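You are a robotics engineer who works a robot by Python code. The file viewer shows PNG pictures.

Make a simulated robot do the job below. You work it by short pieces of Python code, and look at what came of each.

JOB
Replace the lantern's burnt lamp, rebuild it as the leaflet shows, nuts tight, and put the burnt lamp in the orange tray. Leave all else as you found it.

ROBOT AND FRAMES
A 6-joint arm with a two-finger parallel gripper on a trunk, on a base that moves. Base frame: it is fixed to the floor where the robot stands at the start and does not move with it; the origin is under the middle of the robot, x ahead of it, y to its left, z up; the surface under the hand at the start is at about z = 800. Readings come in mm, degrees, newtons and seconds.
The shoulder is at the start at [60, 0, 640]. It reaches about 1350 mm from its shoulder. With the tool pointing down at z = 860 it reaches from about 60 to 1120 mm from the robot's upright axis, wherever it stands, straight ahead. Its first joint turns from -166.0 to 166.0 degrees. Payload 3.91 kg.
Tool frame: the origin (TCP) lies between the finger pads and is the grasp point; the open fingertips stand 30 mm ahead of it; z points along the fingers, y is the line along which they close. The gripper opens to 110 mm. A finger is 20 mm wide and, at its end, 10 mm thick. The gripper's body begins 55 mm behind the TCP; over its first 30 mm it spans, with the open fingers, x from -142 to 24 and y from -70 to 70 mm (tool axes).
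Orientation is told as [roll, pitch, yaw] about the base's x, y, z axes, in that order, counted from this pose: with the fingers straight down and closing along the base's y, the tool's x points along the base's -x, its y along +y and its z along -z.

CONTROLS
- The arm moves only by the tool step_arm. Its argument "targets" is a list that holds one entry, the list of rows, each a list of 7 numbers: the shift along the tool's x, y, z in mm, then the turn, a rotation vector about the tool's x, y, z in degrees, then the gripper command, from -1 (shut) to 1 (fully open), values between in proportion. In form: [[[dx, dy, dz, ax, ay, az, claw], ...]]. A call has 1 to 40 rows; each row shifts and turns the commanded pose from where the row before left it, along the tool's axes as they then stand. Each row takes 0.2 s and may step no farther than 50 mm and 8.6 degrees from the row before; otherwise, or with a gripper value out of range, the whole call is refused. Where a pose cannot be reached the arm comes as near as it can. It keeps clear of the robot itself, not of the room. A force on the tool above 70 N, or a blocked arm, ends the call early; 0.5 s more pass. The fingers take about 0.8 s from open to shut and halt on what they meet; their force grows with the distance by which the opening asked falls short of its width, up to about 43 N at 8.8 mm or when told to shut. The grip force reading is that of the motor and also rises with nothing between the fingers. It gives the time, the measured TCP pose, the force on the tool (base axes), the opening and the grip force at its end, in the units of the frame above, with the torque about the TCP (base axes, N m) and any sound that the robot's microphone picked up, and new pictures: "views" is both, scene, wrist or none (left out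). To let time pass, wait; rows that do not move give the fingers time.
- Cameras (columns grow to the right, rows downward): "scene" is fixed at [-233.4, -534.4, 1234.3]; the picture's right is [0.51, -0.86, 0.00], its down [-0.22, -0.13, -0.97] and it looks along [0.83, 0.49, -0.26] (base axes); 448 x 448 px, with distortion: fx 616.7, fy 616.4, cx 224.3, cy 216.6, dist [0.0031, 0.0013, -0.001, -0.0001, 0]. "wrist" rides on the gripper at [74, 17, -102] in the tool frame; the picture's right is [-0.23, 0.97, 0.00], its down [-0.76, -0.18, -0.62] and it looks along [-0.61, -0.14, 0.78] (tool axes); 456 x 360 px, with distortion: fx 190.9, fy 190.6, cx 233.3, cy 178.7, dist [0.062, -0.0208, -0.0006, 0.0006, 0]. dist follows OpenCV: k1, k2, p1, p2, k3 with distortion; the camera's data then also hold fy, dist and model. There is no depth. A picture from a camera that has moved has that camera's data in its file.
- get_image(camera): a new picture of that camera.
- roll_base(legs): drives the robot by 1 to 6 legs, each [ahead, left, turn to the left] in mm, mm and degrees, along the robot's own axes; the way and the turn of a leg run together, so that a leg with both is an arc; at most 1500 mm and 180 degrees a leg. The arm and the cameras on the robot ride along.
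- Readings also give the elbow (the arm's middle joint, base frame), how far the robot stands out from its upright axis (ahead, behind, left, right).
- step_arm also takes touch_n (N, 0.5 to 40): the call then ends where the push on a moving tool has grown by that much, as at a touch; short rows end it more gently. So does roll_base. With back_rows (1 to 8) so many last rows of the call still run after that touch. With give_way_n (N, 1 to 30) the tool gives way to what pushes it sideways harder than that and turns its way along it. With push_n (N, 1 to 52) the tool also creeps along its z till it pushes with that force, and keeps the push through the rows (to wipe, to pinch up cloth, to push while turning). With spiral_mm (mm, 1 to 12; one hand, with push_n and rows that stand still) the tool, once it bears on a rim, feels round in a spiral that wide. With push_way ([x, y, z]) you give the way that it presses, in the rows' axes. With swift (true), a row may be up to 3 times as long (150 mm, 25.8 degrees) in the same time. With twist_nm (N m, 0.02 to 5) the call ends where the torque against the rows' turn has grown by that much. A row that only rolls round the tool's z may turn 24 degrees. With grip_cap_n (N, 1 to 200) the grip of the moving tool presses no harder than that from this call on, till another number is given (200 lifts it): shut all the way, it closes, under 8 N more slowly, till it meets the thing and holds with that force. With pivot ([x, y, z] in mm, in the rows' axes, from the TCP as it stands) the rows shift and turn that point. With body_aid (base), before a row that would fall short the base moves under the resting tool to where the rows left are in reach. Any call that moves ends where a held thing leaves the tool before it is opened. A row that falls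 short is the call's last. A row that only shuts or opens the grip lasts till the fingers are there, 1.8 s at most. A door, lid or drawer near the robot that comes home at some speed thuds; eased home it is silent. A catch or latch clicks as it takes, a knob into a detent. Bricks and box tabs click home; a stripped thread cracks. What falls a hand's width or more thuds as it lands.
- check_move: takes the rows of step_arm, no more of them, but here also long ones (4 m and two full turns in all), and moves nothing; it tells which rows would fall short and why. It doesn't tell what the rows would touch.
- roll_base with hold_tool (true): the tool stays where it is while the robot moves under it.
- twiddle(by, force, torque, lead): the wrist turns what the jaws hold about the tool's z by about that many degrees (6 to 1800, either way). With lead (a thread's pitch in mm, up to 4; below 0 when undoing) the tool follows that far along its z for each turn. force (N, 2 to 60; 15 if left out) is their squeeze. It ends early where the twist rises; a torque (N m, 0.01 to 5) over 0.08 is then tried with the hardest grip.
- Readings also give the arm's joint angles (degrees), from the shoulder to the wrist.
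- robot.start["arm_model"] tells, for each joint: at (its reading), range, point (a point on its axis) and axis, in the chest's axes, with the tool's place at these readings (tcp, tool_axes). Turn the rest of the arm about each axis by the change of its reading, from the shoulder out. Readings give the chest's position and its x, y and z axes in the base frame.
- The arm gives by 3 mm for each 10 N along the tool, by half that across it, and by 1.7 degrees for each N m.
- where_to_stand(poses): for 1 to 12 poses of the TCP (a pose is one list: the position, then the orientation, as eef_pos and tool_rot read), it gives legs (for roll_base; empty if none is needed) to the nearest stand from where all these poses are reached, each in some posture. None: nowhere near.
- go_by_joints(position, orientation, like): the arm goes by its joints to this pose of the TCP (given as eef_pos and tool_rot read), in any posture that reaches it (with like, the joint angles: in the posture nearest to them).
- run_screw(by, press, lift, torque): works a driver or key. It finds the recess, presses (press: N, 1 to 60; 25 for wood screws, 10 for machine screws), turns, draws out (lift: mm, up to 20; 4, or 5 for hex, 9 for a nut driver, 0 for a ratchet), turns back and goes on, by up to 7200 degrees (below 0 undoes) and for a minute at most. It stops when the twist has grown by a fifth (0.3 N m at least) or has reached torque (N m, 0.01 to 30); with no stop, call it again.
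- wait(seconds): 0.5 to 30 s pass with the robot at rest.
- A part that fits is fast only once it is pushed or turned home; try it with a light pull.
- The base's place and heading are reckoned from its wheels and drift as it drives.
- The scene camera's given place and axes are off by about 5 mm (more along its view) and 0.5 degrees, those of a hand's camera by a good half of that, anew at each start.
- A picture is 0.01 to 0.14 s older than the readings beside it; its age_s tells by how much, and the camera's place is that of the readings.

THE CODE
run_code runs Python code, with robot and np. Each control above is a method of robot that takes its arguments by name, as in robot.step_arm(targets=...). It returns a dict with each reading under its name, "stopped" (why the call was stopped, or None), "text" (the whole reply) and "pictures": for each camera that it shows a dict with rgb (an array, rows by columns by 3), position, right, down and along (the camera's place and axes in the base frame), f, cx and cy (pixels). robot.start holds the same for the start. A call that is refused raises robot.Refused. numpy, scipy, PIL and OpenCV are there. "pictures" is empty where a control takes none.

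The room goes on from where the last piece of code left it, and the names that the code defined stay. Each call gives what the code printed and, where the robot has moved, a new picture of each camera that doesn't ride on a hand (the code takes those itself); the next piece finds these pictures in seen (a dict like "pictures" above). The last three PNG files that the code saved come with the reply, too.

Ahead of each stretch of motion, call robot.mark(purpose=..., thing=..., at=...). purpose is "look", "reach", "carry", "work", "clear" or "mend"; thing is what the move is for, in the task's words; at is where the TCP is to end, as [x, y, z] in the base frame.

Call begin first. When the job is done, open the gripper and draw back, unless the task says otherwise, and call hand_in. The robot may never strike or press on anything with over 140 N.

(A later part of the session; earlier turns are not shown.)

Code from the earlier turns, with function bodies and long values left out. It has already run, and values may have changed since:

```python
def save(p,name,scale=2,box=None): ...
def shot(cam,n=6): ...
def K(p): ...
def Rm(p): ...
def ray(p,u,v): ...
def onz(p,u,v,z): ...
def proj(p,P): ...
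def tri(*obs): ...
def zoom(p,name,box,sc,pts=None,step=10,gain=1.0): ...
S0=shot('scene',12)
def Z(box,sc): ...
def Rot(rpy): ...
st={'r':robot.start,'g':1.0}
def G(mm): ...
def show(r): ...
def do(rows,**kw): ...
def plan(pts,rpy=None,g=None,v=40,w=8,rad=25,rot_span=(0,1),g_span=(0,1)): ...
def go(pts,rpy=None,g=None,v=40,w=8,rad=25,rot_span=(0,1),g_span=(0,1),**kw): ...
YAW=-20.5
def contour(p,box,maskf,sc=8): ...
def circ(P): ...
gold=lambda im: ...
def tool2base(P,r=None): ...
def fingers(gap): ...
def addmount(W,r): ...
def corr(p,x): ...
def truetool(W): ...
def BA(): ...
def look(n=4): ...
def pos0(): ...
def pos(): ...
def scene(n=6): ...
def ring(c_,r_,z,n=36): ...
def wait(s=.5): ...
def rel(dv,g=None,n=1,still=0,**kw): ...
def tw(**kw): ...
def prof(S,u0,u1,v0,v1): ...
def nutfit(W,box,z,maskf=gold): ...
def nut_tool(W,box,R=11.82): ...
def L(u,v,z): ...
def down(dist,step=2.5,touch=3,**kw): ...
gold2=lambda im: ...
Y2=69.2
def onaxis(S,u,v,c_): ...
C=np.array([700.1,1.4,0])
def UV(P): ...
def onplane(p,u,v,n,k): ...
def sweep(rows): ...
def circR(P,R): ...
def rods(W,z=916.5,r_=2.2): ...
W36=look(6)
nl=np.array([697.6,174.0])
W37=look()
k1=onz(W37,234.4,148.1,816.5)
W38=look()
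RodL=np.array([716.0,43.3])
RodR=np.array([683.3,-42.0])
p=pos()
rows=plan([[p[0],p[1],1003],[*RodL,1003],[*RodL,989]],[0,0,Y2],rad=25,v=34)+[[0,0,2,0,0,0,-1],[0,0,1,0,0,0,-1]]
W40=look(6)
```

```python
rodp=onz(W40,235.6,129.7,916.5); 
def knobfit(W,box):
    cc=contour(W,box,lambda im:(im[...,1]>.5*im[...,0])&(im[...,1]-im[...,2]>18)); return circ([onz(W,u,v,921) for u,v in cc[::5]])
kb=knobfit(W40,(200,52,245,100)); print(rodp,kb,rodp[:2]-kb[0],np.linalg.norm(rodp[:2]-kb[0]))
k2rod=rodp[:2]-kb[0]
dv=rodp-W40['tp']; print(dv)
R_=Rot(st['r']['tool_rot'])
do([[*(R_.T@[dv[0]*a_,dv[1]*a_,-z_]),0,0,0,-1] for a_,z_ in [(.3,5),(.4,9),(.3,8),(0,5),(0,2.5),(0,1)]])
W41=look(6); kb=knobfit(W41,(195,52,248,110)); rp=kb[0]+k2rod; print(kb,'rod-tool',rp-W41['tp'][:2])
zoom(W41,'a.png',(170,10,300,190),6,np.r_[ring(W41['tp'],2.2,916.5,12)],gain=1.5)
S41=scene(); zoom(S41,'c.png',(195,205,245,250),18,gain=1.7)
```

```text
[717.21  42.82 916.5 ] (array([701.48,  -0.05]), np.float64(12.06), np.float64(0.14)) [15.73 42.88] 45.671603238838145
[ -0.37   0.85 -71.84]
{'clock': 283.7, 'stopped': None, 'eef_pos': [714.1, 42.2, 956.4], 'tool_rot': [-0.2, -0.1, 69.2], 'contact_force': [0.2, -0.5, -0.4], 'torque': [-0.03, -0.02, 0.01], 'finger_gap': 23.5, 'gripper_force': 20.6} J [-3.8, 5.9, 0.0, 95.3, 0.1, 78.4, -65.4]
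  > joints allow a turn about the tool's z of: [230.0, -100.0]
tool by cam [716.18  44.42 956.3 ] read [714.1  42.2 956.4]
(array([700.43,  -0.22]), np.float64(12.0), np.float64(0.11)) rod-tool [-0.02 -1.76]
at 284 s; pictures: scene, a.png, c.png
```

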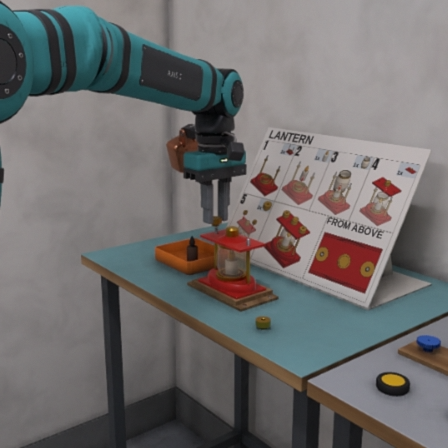

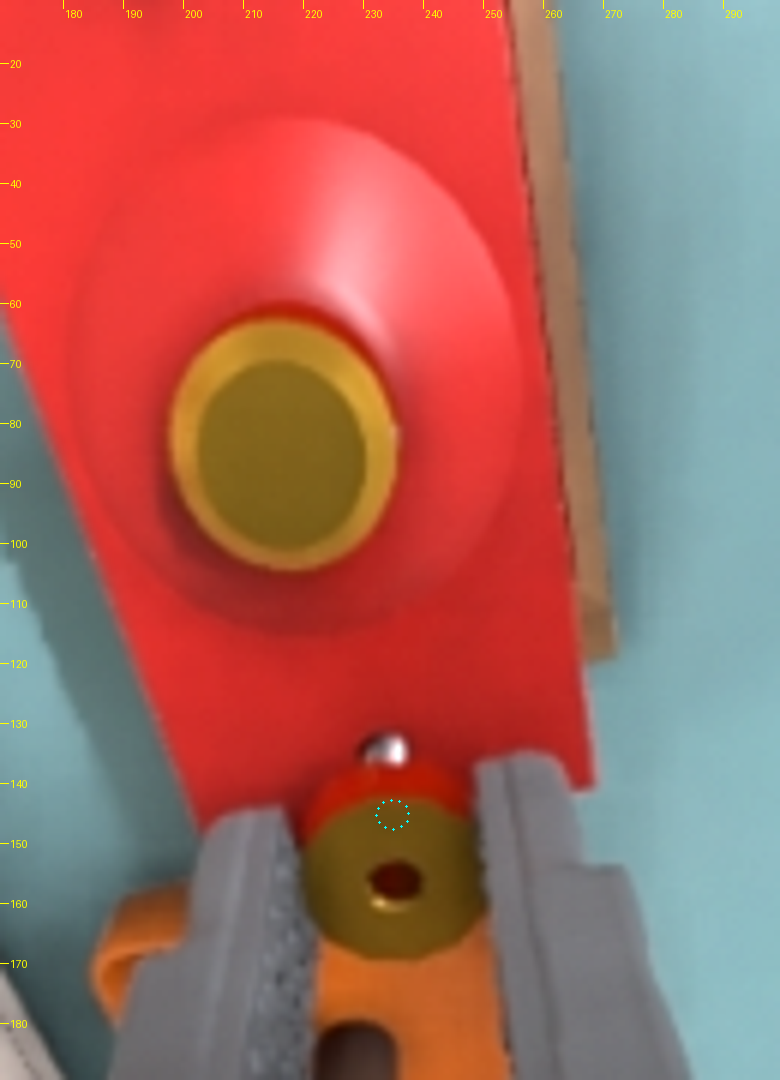

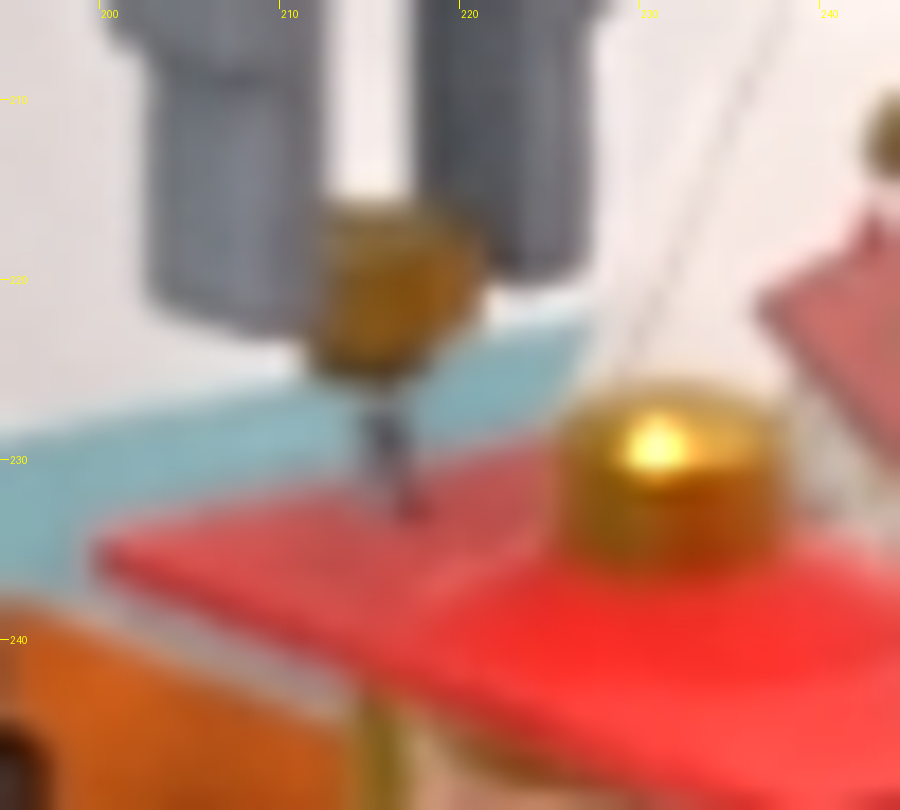

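```python
def nutoff(W,k2r,box=(195,52,248,110),nx=.3):
    kb=knobfit(W,box); n_b=W['tp']+W['tR']@[nx,0,37]; return kb[0]+k2r-n_b[:2]
dv=nutoff(W41,k2rod); print(dv)
rel([dv[0],dv[1],-.7],still=2)
W42=look(6); dv=nutoff(W42,k2rod); print('left',dv)
if np.linalg.norm(dv)<.7:
    r=down(16,step=2,touch=4)
    W43=look(6); print(nutoff(W43,k2rod,(190,52,248,115))); zoom(W43,'a.png',(170,50,300,190),6,gain=1.5)
S41=scene(); zoom(S41,'c.png',(195,205,245,250),18,gain=1.7)
```

```text
[ 0.06 -1.52]
{'clock': 284.3, 'stopped': None, 'eef_pos': [715.1, 42.5, 953.6], 'tool_rot': [-0.2, -0.2, 69.2], 'contact_force': [-0.9, -0.4, -0.6], 'torque': [0.01, 0.01, 0.0], 'finger_gap': 23.5, 'gripper_force': 21.1} J [-3.6, 5.8, 0.0, 95.6, 0.1, 78.2, -65.5]
  > mean force: [-0.02, -0.02, -0.37]
  > joints allow a turn about the tool's z of: [230.0, -100.0]
tool by cam [716.22  42.63 954.27] read [715.1  42.5 953.6]
left [0.51 0.34]
{'clock': 286.2, 'stopped': "stopped in row 7: the force on the tool changed by as much as was asked; the commanded pose now lies on the row's line, as far along as the tool got", 'eef_pos': [716.6, 41.4, 944.2], 'tool_rot': [-0.2, -0.2, 69.2], 'contact_force': [-1.2, 0.2, 2.0], 'torque': [0.0, -0.03, -0.01], 'finger_gap': 23.5, 'gripper_force': 20.8} J [-3.6, 6.1, 0.0, 96.3, 0.1, 77.3, -65.6]
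  > joints allow a turn about the tool's z of: [230.0, -100.0]
  > stopped in row 7: the force on the tool changed by as much as was asked; the commanded pose now lies on the row's line, as far along as the tool got
tool by cam [715.99  42.68 944.47] read [716.6  41.4 944.2]
[-0.37  0.29]
at 286 s; pictures: scene, a.png, c.png
```

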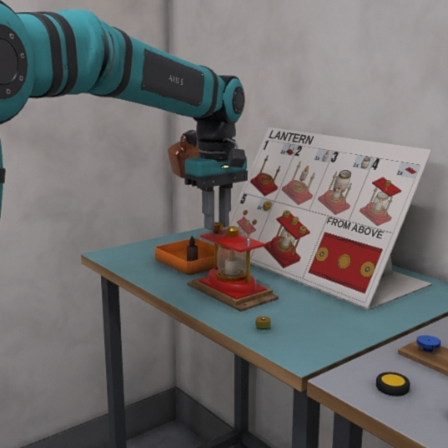

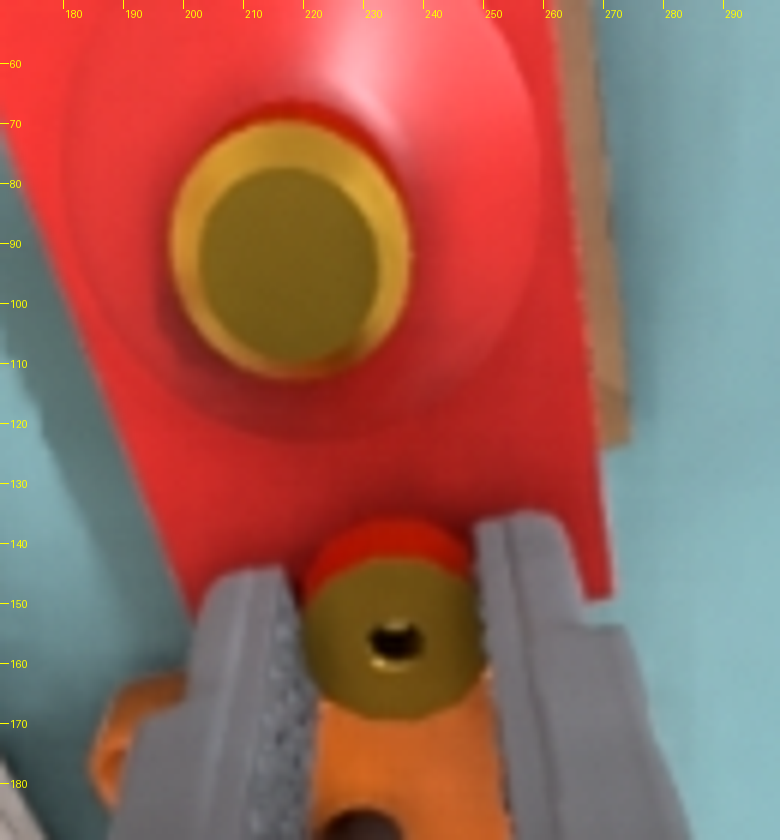

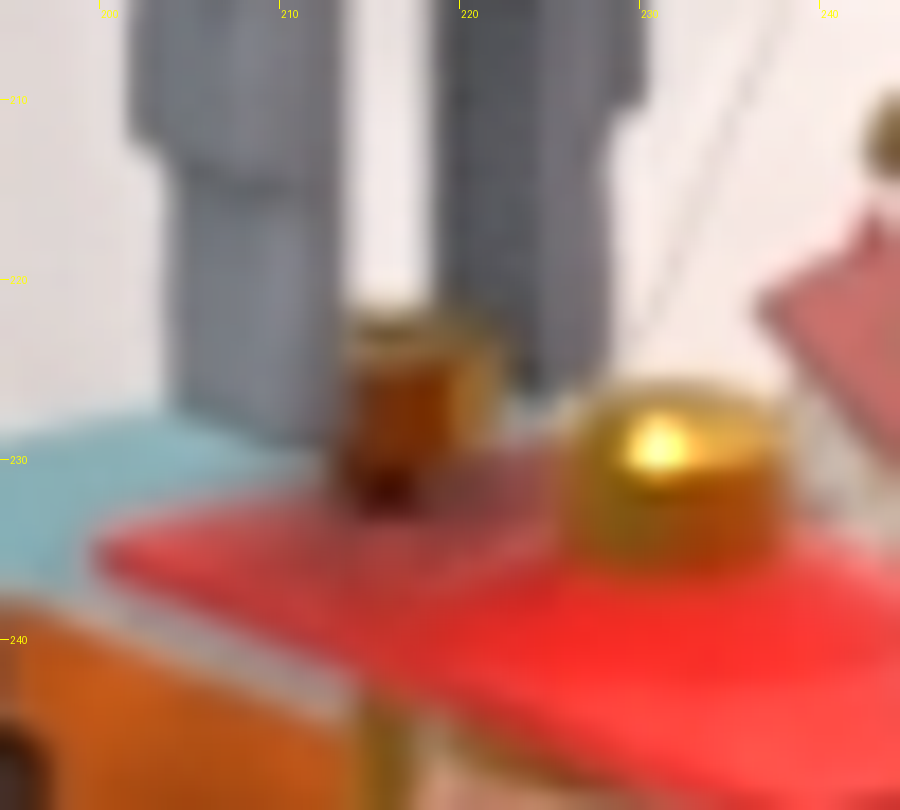

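```python
robot.mark(purpose='work',thing='left nut',at=[*RodL,940])
r=tw(by=1800,force=15,torque=0.4,lead=1.0)
W44=look(6); save(W44,'w.png',2); zoom(W44,'a.png',(190,115,280,195),10,ring(W44['tp'],12,918.3),gain=1.5)
S44=scene(); zoom(S44,'c.png',(195,205,245,250),18,gain=1.7)
```

```text
{'clock': 345.9, 'stopped': None, 'eef_pos': [715.8, 45.1, 941.2], 'tool_rot': [0.6, 0.2, -140.8], 'contact_force': [0.5, 0.9, -0.1], 'torque': [0.02, -0.01, 0.02], 'finger_gap': 37.1, 'gripper_force': 0.1} J [-4.0, 5.9, 0.0, 96.7, -0.4, 76.5, 144.8]
  > mean force: [0.0, -0.17, 0.1]
  > fingers rolled: 1470.0
  > strokes: 9
tool by cam [716.17  44.83 942.43] read [715.8  45.1 941.2]
at 346 s; pictures: scene, w.png, a.png, c.png
```

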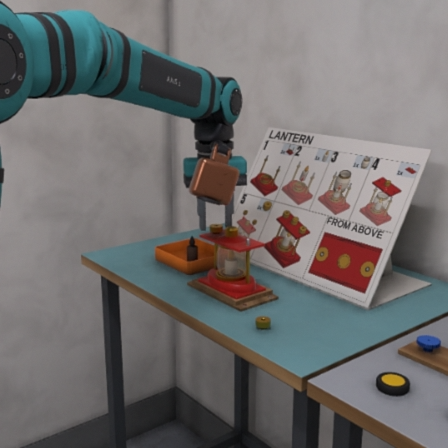

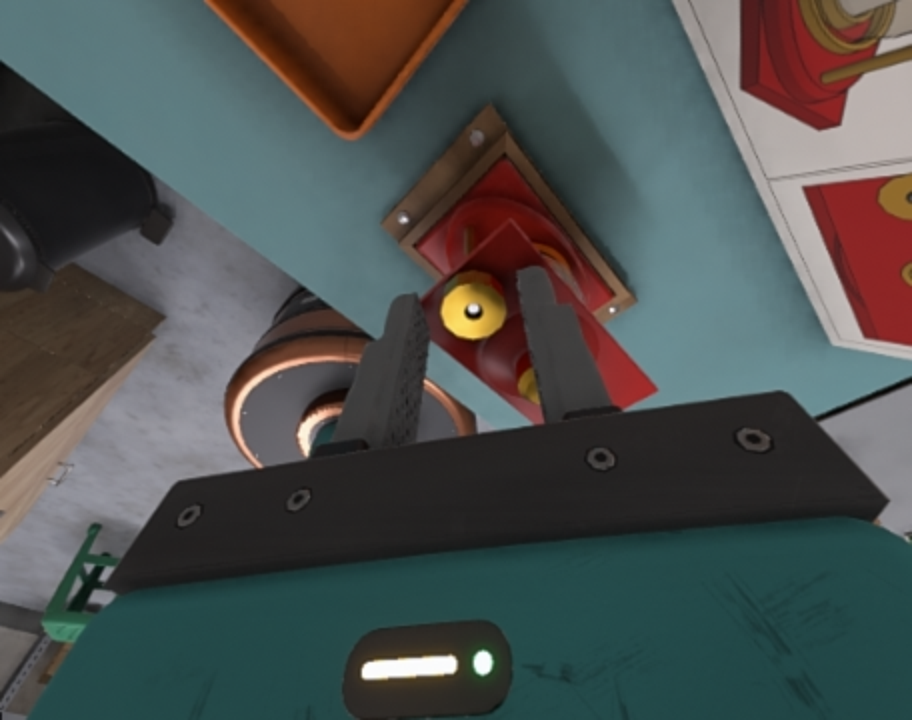

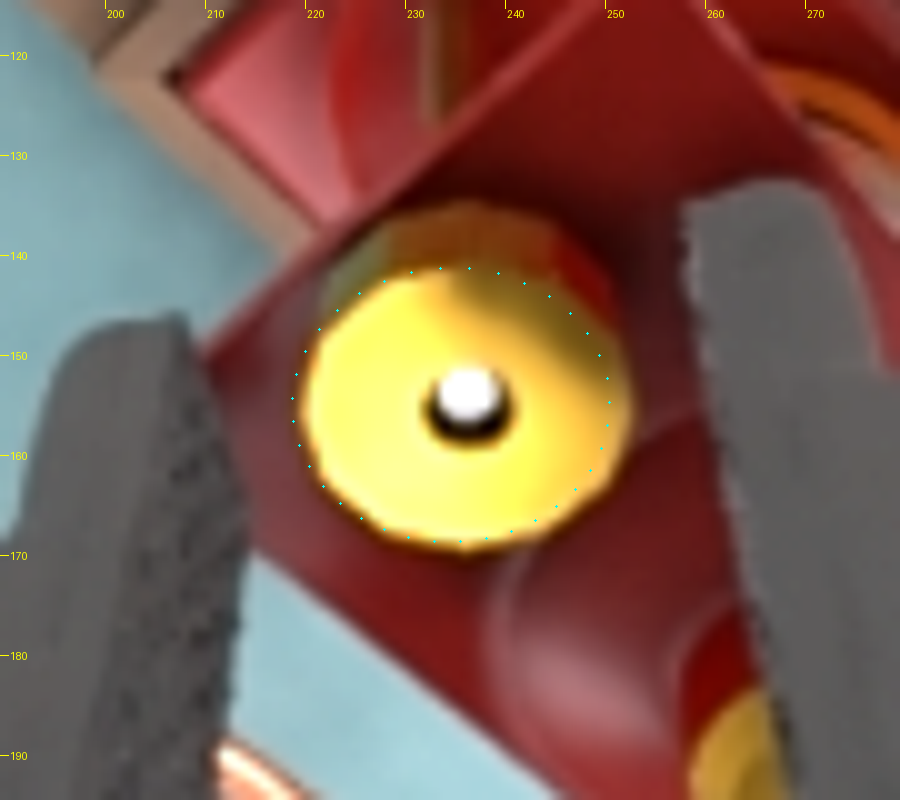

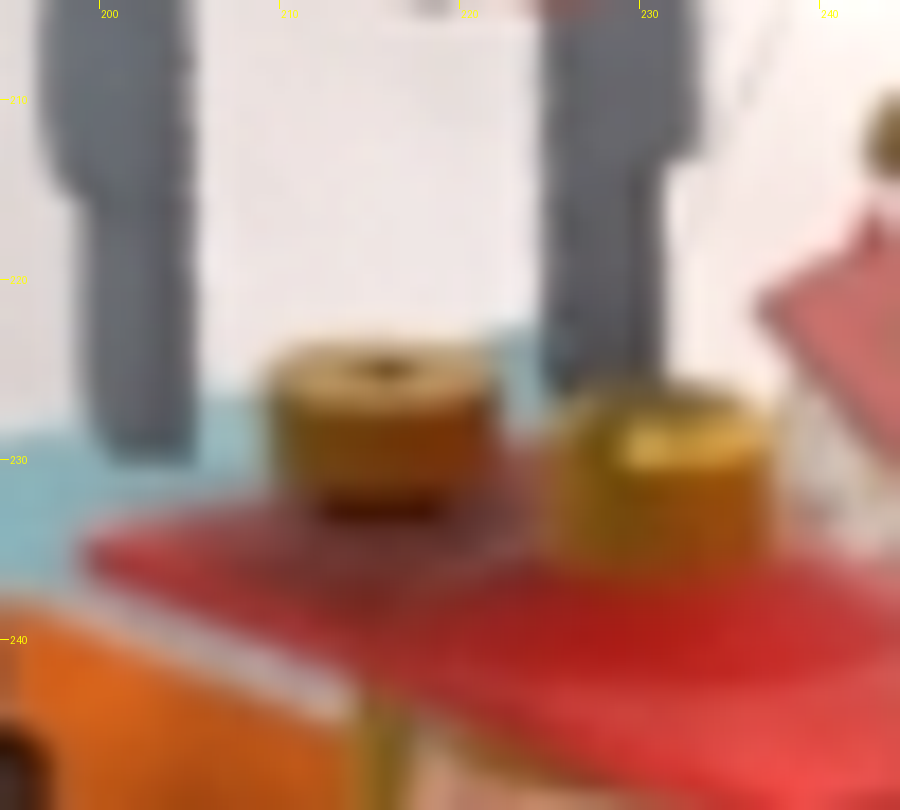

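```python
r=tw(by=720,force=15,torque=0.4,lead=1.0)
W45=look(6); zoom(W45,'a.png',(190,115,280,195),10,ring(W45['tp'],12,918.3),gain=1.5)
S45=scene(); zoom(S45,'c.png',(195,205,245,250),18,gain=1.7); zoom(S0,'b.png',(195,205,245,250),18,gain=1.7)
```

```text
{'clock': 375.1, 'stopped': 'the twist at the wrist rose to the torque asked for', 'eef_pos': [716.6, 42.5, 940.8], 'tool_rot': [-0.1, -0.2, -32.2], 'contact_force': [0.7, 0.2, 0.0], 'torque': [-0.02, -0.01, 0.01], 'finger_gap': 38.3, 'gripper_force': 0.0} J [-3.8, 6.1, 0.0, 96.6, -0.2, 77.0, 36.1]
  > mean force: [-0.45, 0.56, 0.34]
  > fingers rolled: 238.0
  > strokes: 5
  > stopped: the twist at the wrist rose to the torque asked for
tool by cam [715.71  42.32 942.47] read [716.6  42.5 940.8]
at 375 s; pictures: scene, a.png, c.png, b.png
```

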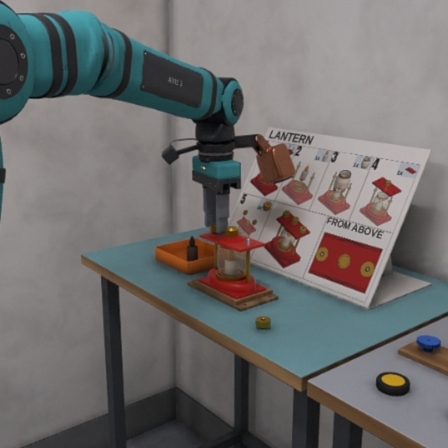

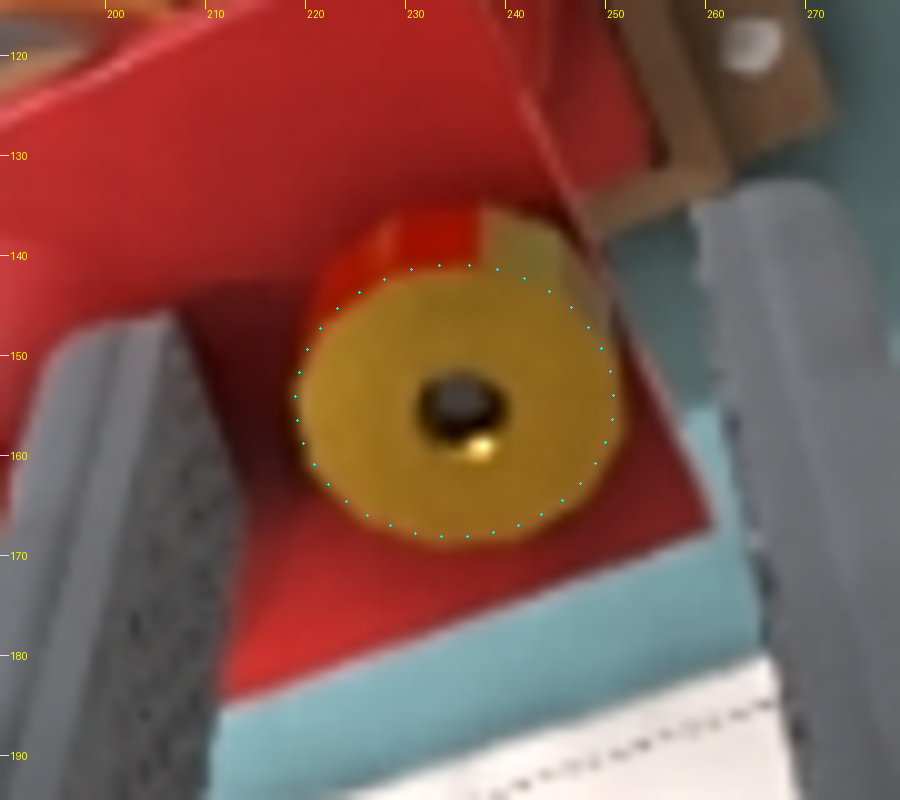

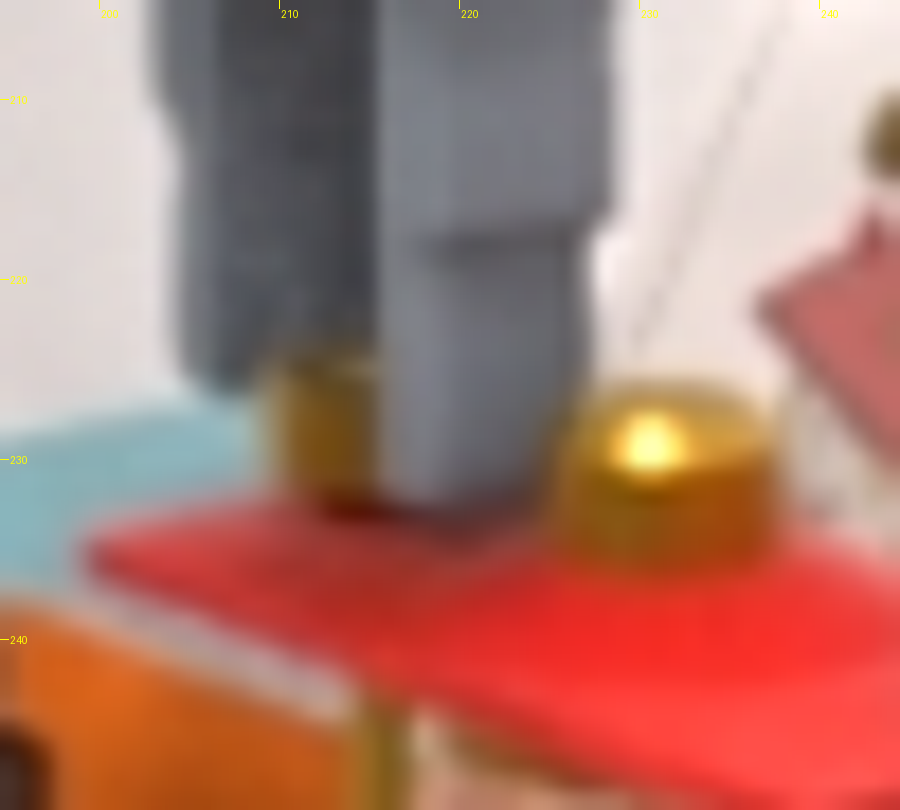

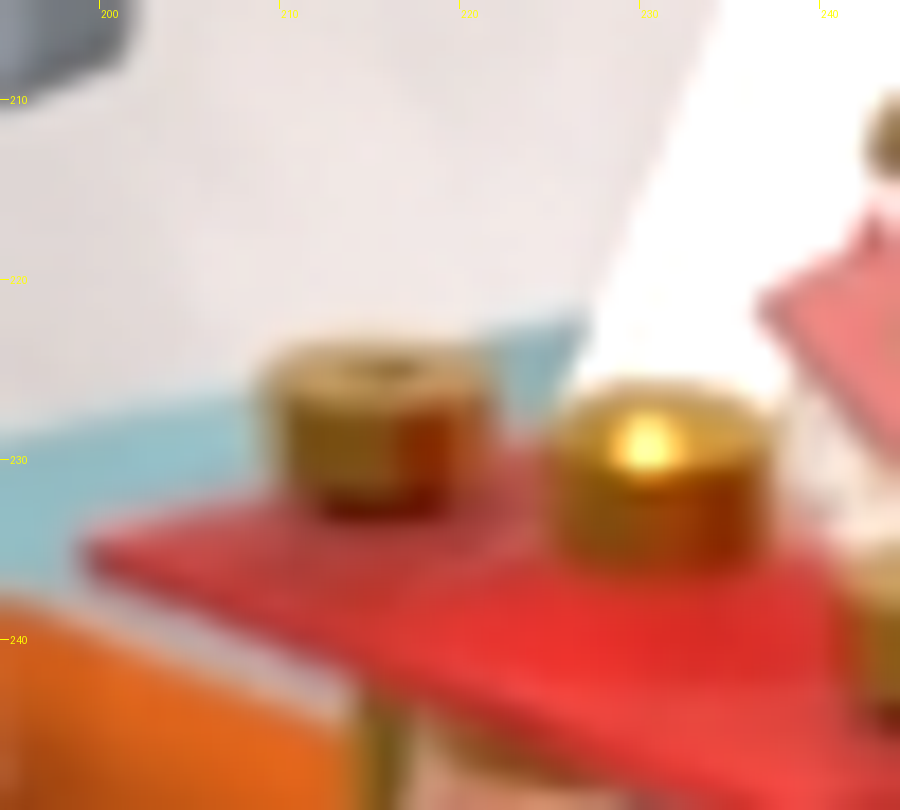

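```python
nr=np.array([594.0,-120.3])
robot.mark(purpose='reach',thing='right nut',at=[*nr,838])
p=pos(); Y3=-25
rows=plan([[p[0],p[1],995],[*nr,995],[*nr,862]],[0,0,Y3],rad=25,v=36,rot_span=(.1,.7))+[[0,0,4,0,0,0,st['g']],[0,0,2.5,0,0,0,st['g']],[0,0,1.5,0,0,0,st['g']]]
do(rows)
W46=look(); zoom(W46,'a.png',(190,110,280,190),10,ring(W46['tp'],12,816.5),gain=1.5)
```

```text
{'clock': 378.7, 'stopped': None, 'eef_pos': [596.2, -118.8, 852.6], 'tool_rot': [0.1, -0.1, -24.9], 'contact_force': [-0.5, 0.6, -0.5], 'torque': [-0.03, 0.05, 0.01], 'finger_gap': 38.3, 'gripper_force': 0.1} J [12.6, -2.1, 0.0, 115.4, 0.0, 66.4, 12.3]
  > joints allow a turn about the tool's z of: [160.0, -180.0]
tool by cam [ 596.26 -119.02  853.  ] read [ 596.2 -118.8  852.6]
at 379 s; pictures: scene, a.png
```

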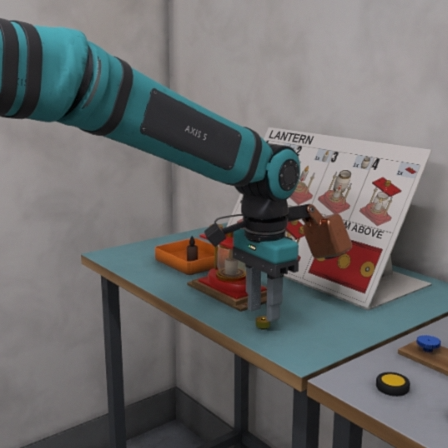

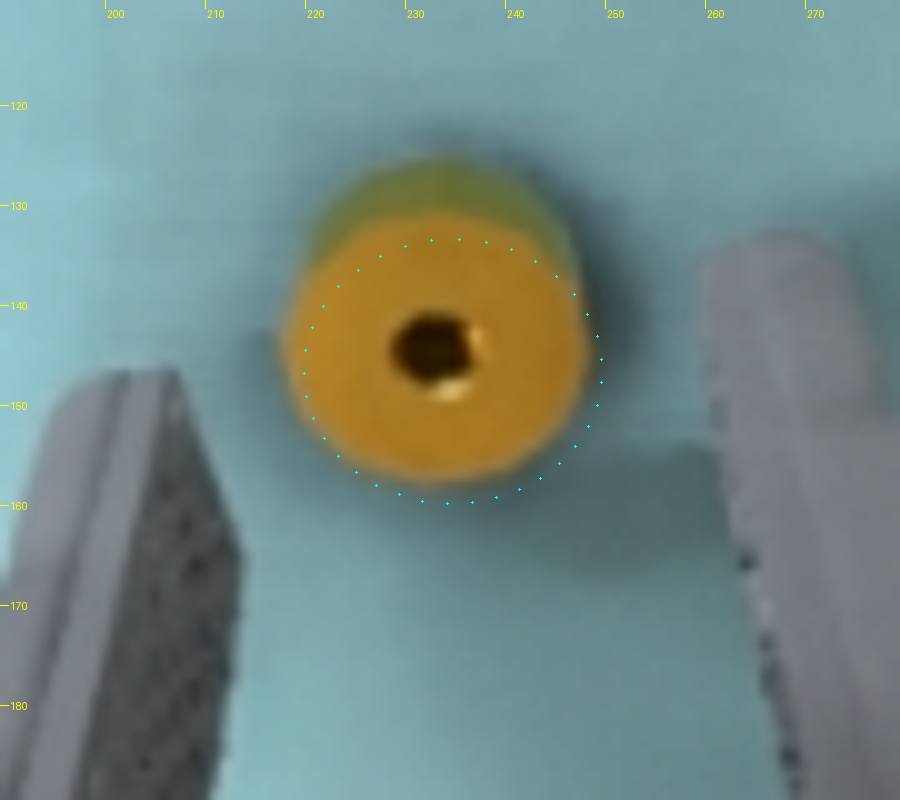

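```python
k1=onz(W46,232.9,144.6,816.5); print(k1)
tg=W46['tp'][:2]+.85*(k1[:2]-W46['tp'][:2])
go([[*tg,846],[*tg,837.5]],None,v=7,rad=3)
W47=look(); zoom(W47,'a.png',(190,115,280,195),10,ring(W47['tp'],12,816.5),gain=1.5)
```

```text
[ 593.4  -118.71  816.5 ]
{'clock': 379.8, 'stopped': None, 'eef_pos': [592.7, -120.3, 839.2], 'tool_rot': [0.1, -0.1, -24.9], 'contact_force': [-0.3, 0.4, 0.2], 'torque': [-0.03, -0.02, -0.01], 'finger_gap': 38.3, 'gripper_force': 0.0} J [12.8, -1.8, 0.0, 116.7, 0.0, 64.8, 12.2]
  > joints allow a turn about the tool's z of: [160.0, -180.0]
tool by cam [ 593.15 -119.81  838.91] read [ 592.7 -120.3  839.2]
at 380 s; pictures: scene, a.png
```

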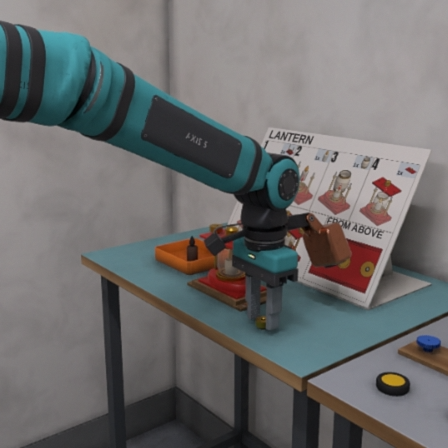

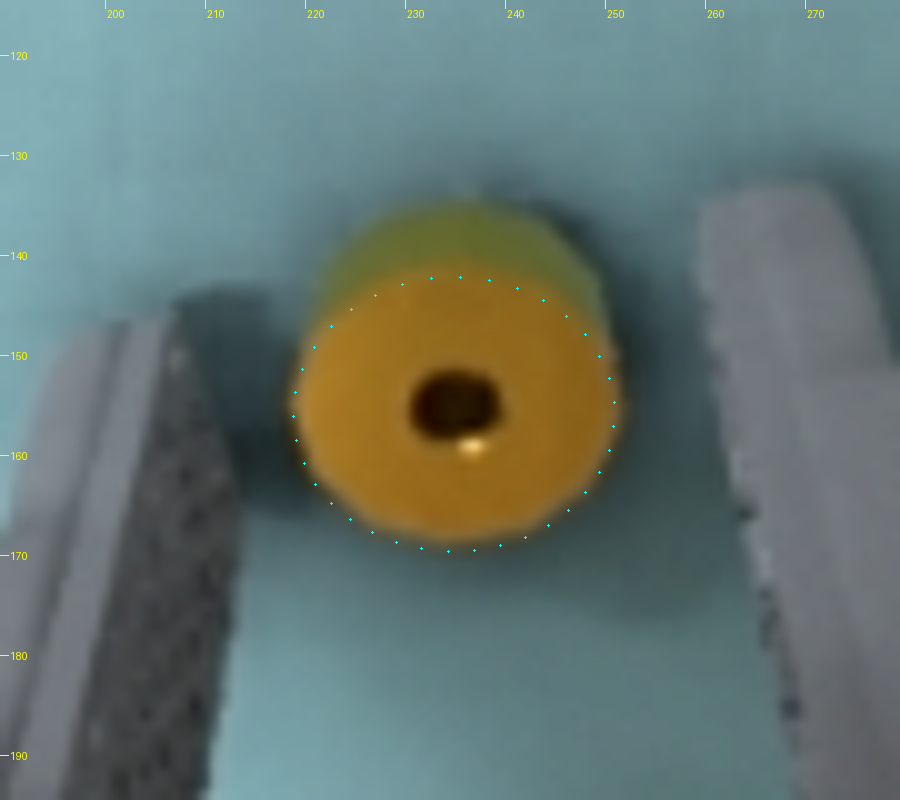

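```python
do([[.5,0,1.3,0,0,0,G(33)],[0,0,0,0,0,0,-1]],grip_cap_n=20)
W48=look(); nut_z=(pos0()[2]+pos()[2])/2
assert 22<st['r']['finger_gap']<25.5
robot.mark(purpose='carry',thing='right nut',at=[*RodR,944])
p=pos()
rows=plan([[p[0],p[1],1003],[*RodR,1003],[*RodR,989]],[0,0,YAW],rad=25,v=34,rot_span=(.3,.9))+[[0,0,2,0,0,0,-1],[0,0,1,0,0,0,-1]]
do(rows)
W49=look(6); zoom(W49,'a.png',(195,60,355,190),6,np.r_[ring(W49['tp'],2.2,916.5,12)],gain=1.5); zoom(W49,'b.png',(205,115,265,175),15,np.r_[ring(W49['tp'],2.2,916.5,12),ring(W49['tp'],12,W49['tp'][2]-(nut_z-816.3))],gain=1.5)
```

```text
{'clock': 381.1, 'stopped': None, 'eef_pos': [592.5, -119.9, 836.3], 'tool_rot': [0.0, 0.0, -25.0], 'contact_force': [-1.0, 0.4, 0.9], 'torque': [0.01, 0.03, -0.03], 'finger_gap': 24.0, 'gripper_force': 17.1} J [12.8, -1.7, 0.0, 116.8, 0.1, 64.9, 12.1]
  > joints allow a turn about the tool's z of: [160.0, -180.0]
tool by cam [ 594.32 -120.4   837.54] read [ 592.5 -119.9  836.3]
{'clock': 384.1, 'stopped': None, 'eef_pos': [681.6, -40.9, 984.2], 'tool_rot': [0.1, -0.4, -20.6], 'contact_force': [-0.3, 0.1, 0.1], 'torque': [-0.01, -0.01, 0.05], 'finger_gap': 24.0, 'gripper_force': 17.4} J [3.8, 2.2, 0.0, 96.6, 0.1, 80.6, 16.7]
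  > joints allow a turn about the tool's z of: [150.0, -190.0]
tool by cam [680.48 -40.19 986.24] read [681.6 -40.9 984.2]
at 384 s; pictures: scene, a.png, b.png
```

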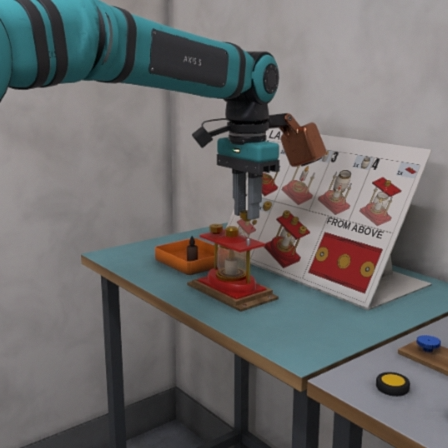

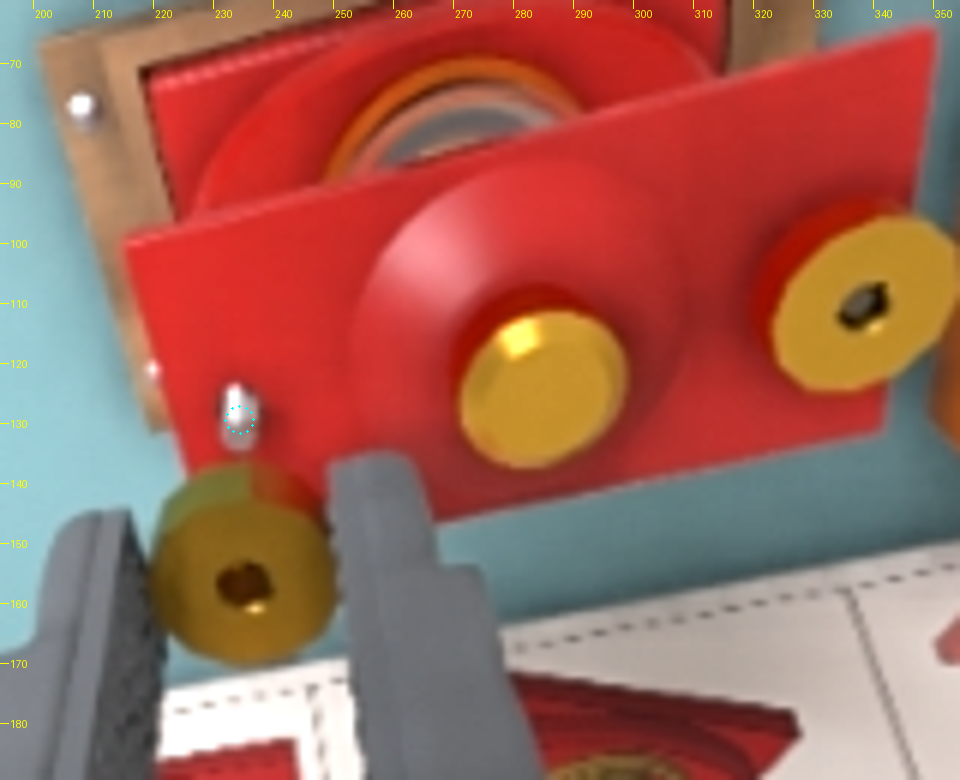

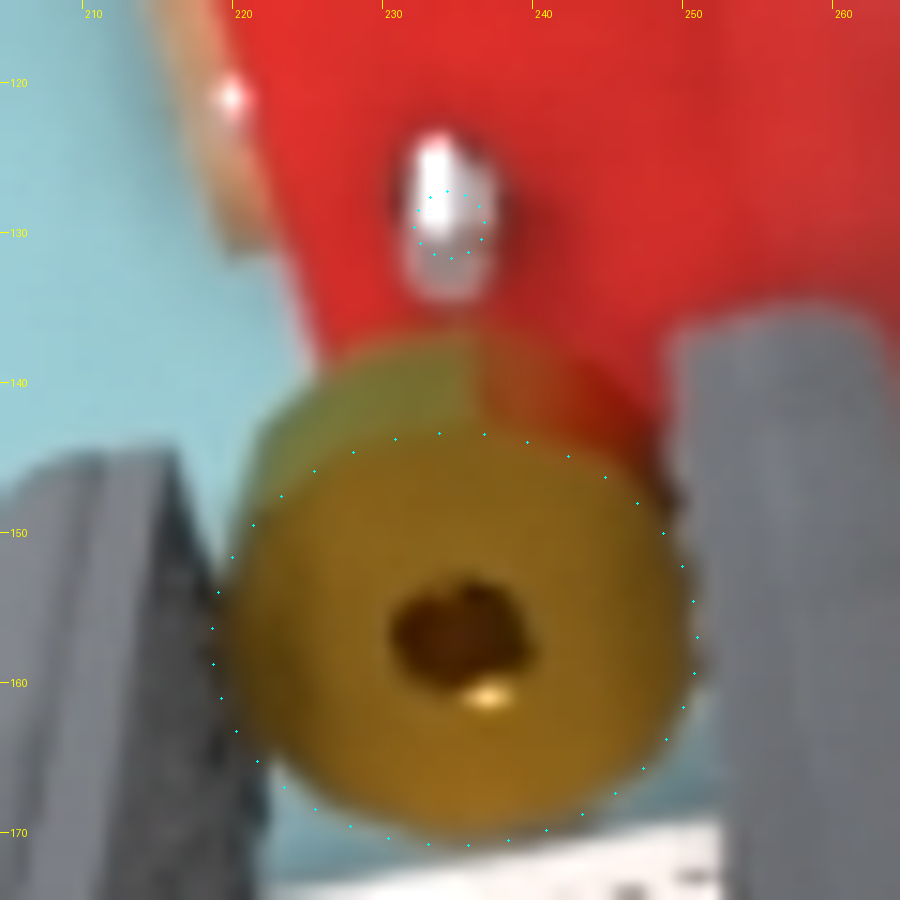

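```python
rodp=onz(W49,234.5,132.2,916.5); kb=knobfit(W49,(264,104,305,143)); k2rod=rodp[:2]-kb[0]; print(rodp,kb,k2rod,np.linalg.norm(k2rod))
dv=rodp-(W49['tp']+W49['tR']@[.3,.3,36]); print(dv); dv*=.8
R_=Rot(st['r']['tool_rot'])
do([[*(R_.T@[dv[0]*a_,dv[1]*a_,-z_]),0,0,0,-1] for a_,z_ in [(.3,4.5),(.4,8),(.3,8),(0,5),(0,2.5),(0,1)]])
W50=look(6); KB=(272,112,320,160); print(knobfit(W50,KB),nutoff(W50,k2rod,KB))
zoom(W50,'a.png',(195,60,355,190),6,np.r_[ring(W50['tp'],3,902.5,12)],gain=1.5)
S50=scene(); zoom(S50,'c.png',(222,212,272,257),18,gain=1.7)
```

```text
[682.75 -41.67 916.5 ] (array([700.62,   0.7 ]), np.float64(12.19), np.float64(0.15)) [-17.87 -42.38] 45.988181287689315
[  2.2   -1.95 -33.74]
{'clock': 385.7, 'stopped': None, 'eef_pos': [681.3, -43.9, 956.0], 'tool_rot': [0.1, -0.4, -20.6], 'contact_force': [0.4, 0.8, 0.2], 'torque': [0.01, 0.06, 0.01], 'finger_gap': 24.0, 'gripper_force': 16.7} J [4.0, 2.6, 0.0, 99.2, 0.1, 77.7, 16.5]
  > joints allow a turn about the tool's z of: [150.0, -180.0]
tool by cam [682.33 -43.07 956.45] read [681.3 -43.9 956. ]
(array([701.37,  -0.37]), np.float64(12.15), np.float64(0.17)) [1.2  0.23]
at 386 s; pictures: scene, a.png, c.png
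```

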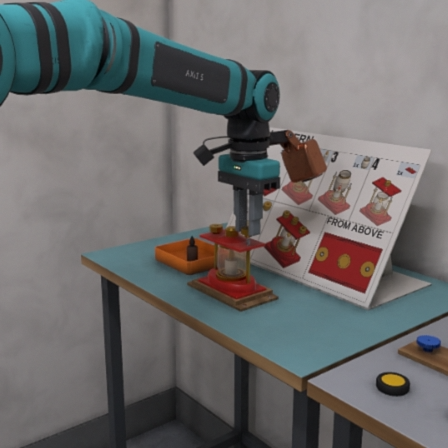

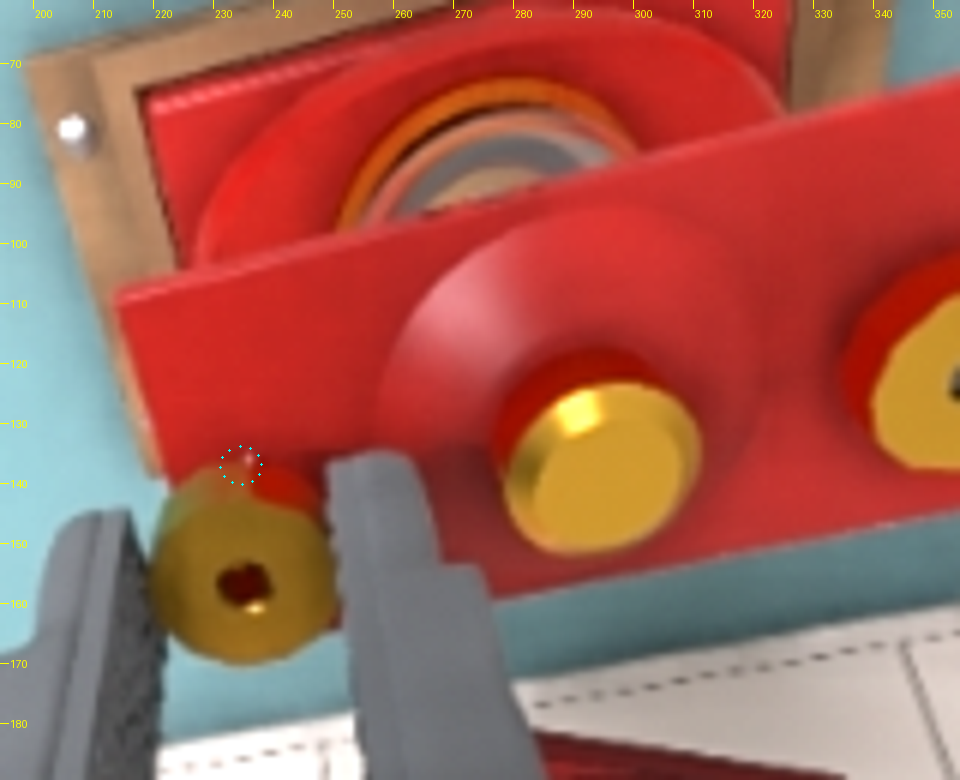

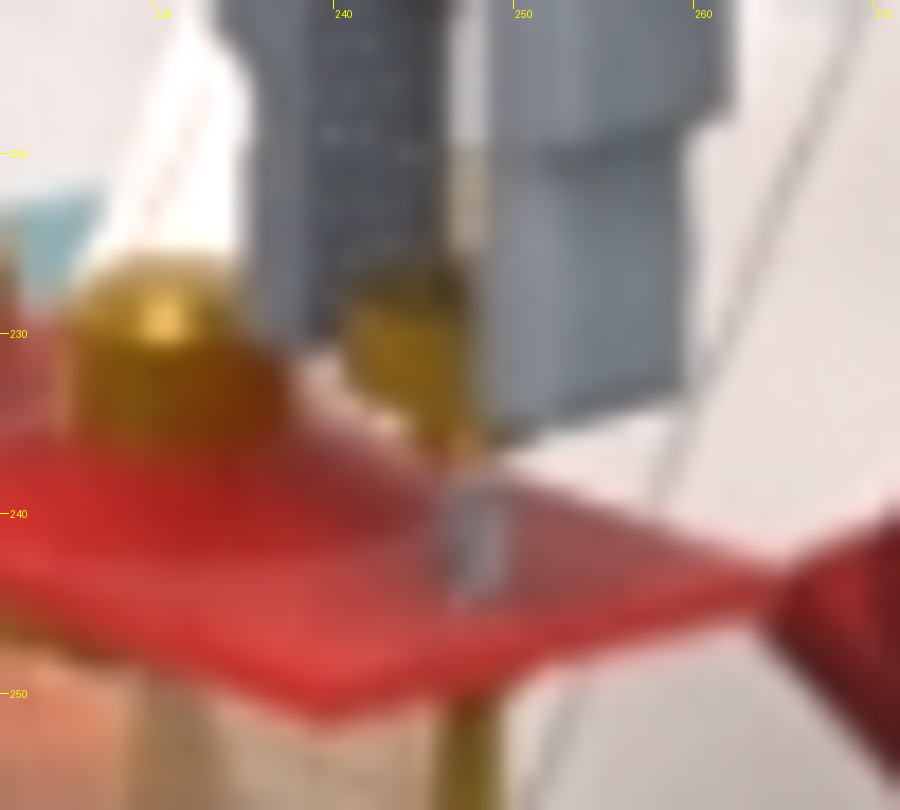

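```python
rel([1.2,0.05,-1],still=2)
W51=look(6); dv=nutoff(W51,k2rod,KB); print('left',dv)
if np.linalg.norm(dv)<.8:
    r=down(17,step=2,touch=4)
    W51=look(6); print(nutoff(W51,k2rod,(275,115,325,168)))
zoom(W51,'a.png',(195,60,355,190),6,gain=1.5)
S51=scene(); zoom(S51,'c.png',(222,212,272,257),18,gain=1.7)
```

```text
{'clock': 386.3, 'stopped': None, 'eef_pos': [681.8, -42.3, 954.8], 'tool_rot': [0.1, -0.4, -20.6], 'contact_force': [-0.5, -0.2, -1.0], 'torque': [-0.02, -0.03, 0.02], 'finger_gap': 24.0, 'gripper_force': 16.4} J [4.0, 2.6, 0.0, 99.2, 0.1, 77.6, 16.6]
  > mean force: [0.32, -0.23, -0.32]
  > joints allow a turn about the tool's z of: [150.0, -180.0]
tool by cam [682.32 -42.3  956.83] read [681.8 -42.3 954.8]
left [ 1.37 -0.02]
at 386 s; pictures: scene, a.png, c.png
```

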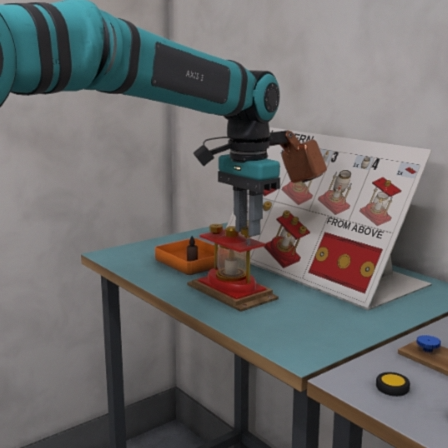

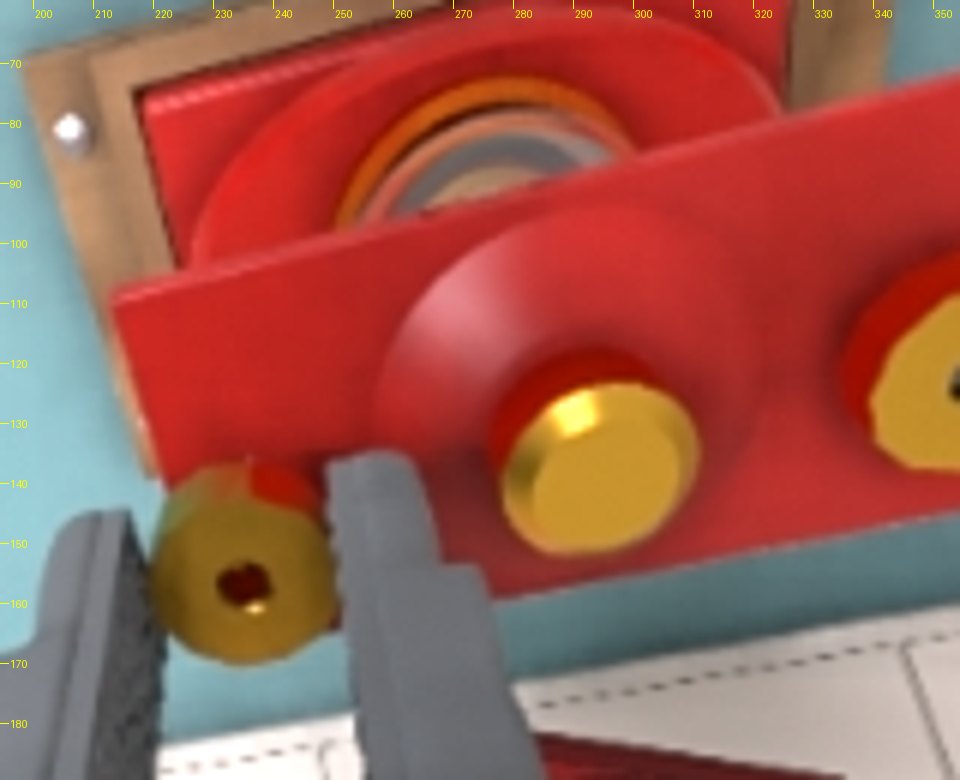

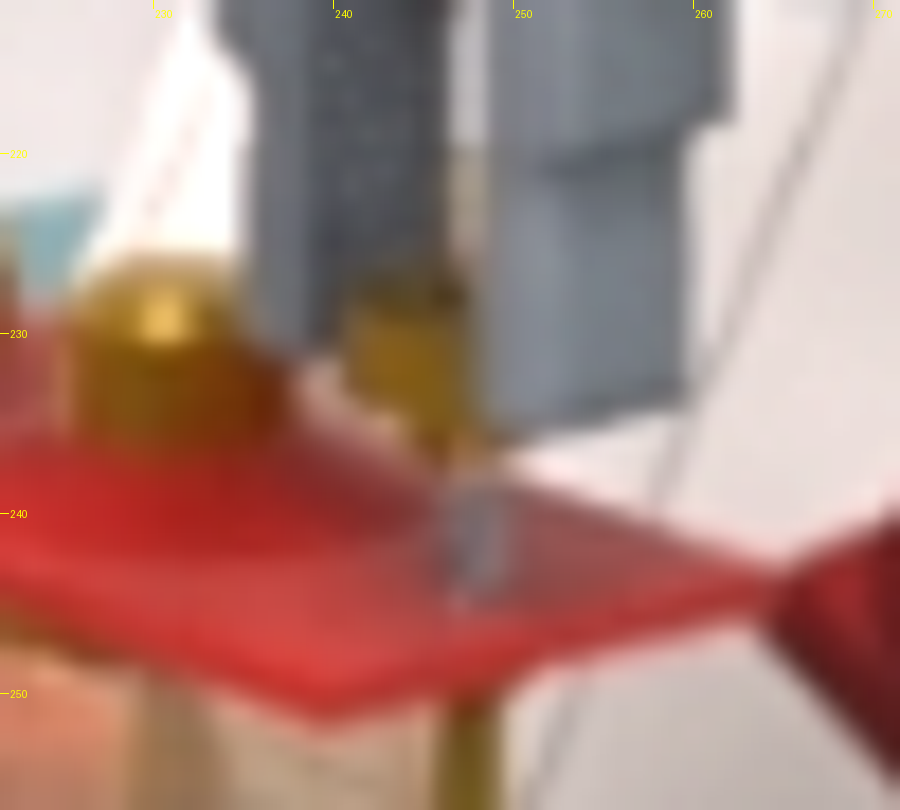

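```python
R_=Rot(st['r']['tool_rot'])
r=do([[*(R_.T@[.6,0,-1]),0,0,0,-1]]+[[*(R_.T@[0,0,-2]),0,0,0,-1]]*8,touch_n=4)
W52=look(6); print(nutoff(W52,k2rod,(275,115,325,168)))
zoom(W52,'a.png',(195,60,355,190),6,gain=1.5)
S52=scene(); zoom(S52,'c.png',(222,212,272,257),18,gain=1.7)
```

```text
{'clock': 388.5, 'stopped': "stopped in row 8: the force on the tool changed by as much as was asked; the commanded pose now lies on the row's line, as far along as the tool got", 'eef_pos': [684.5, -43.1, 944.0], 'tool_rot': [0.0, -0.4, -20.6], 'contact_force': [-1.7, -2.9, 1.3], 'torque': [0.0, 0.01, -0.01], 'finger_gap': 24.0, 'gripper_force': 16.5} J [3.9, 2.9, 0.0, 100.1, 0.0, 76.5, 16.7]
  > joints allow a turn about the tool's z of: [150.0, -190.0]
  > stopped in row 8: the force on the tool changed by as much as was asked; the commanded pose now lies on the row's line, as far along as the tool got
tool by cam [683.25 -41.28 943.89] read [684.5 -43.1 944. ]
[-0.35  0.13]
at 388 s; pictures: scene, a.png, c.png
```

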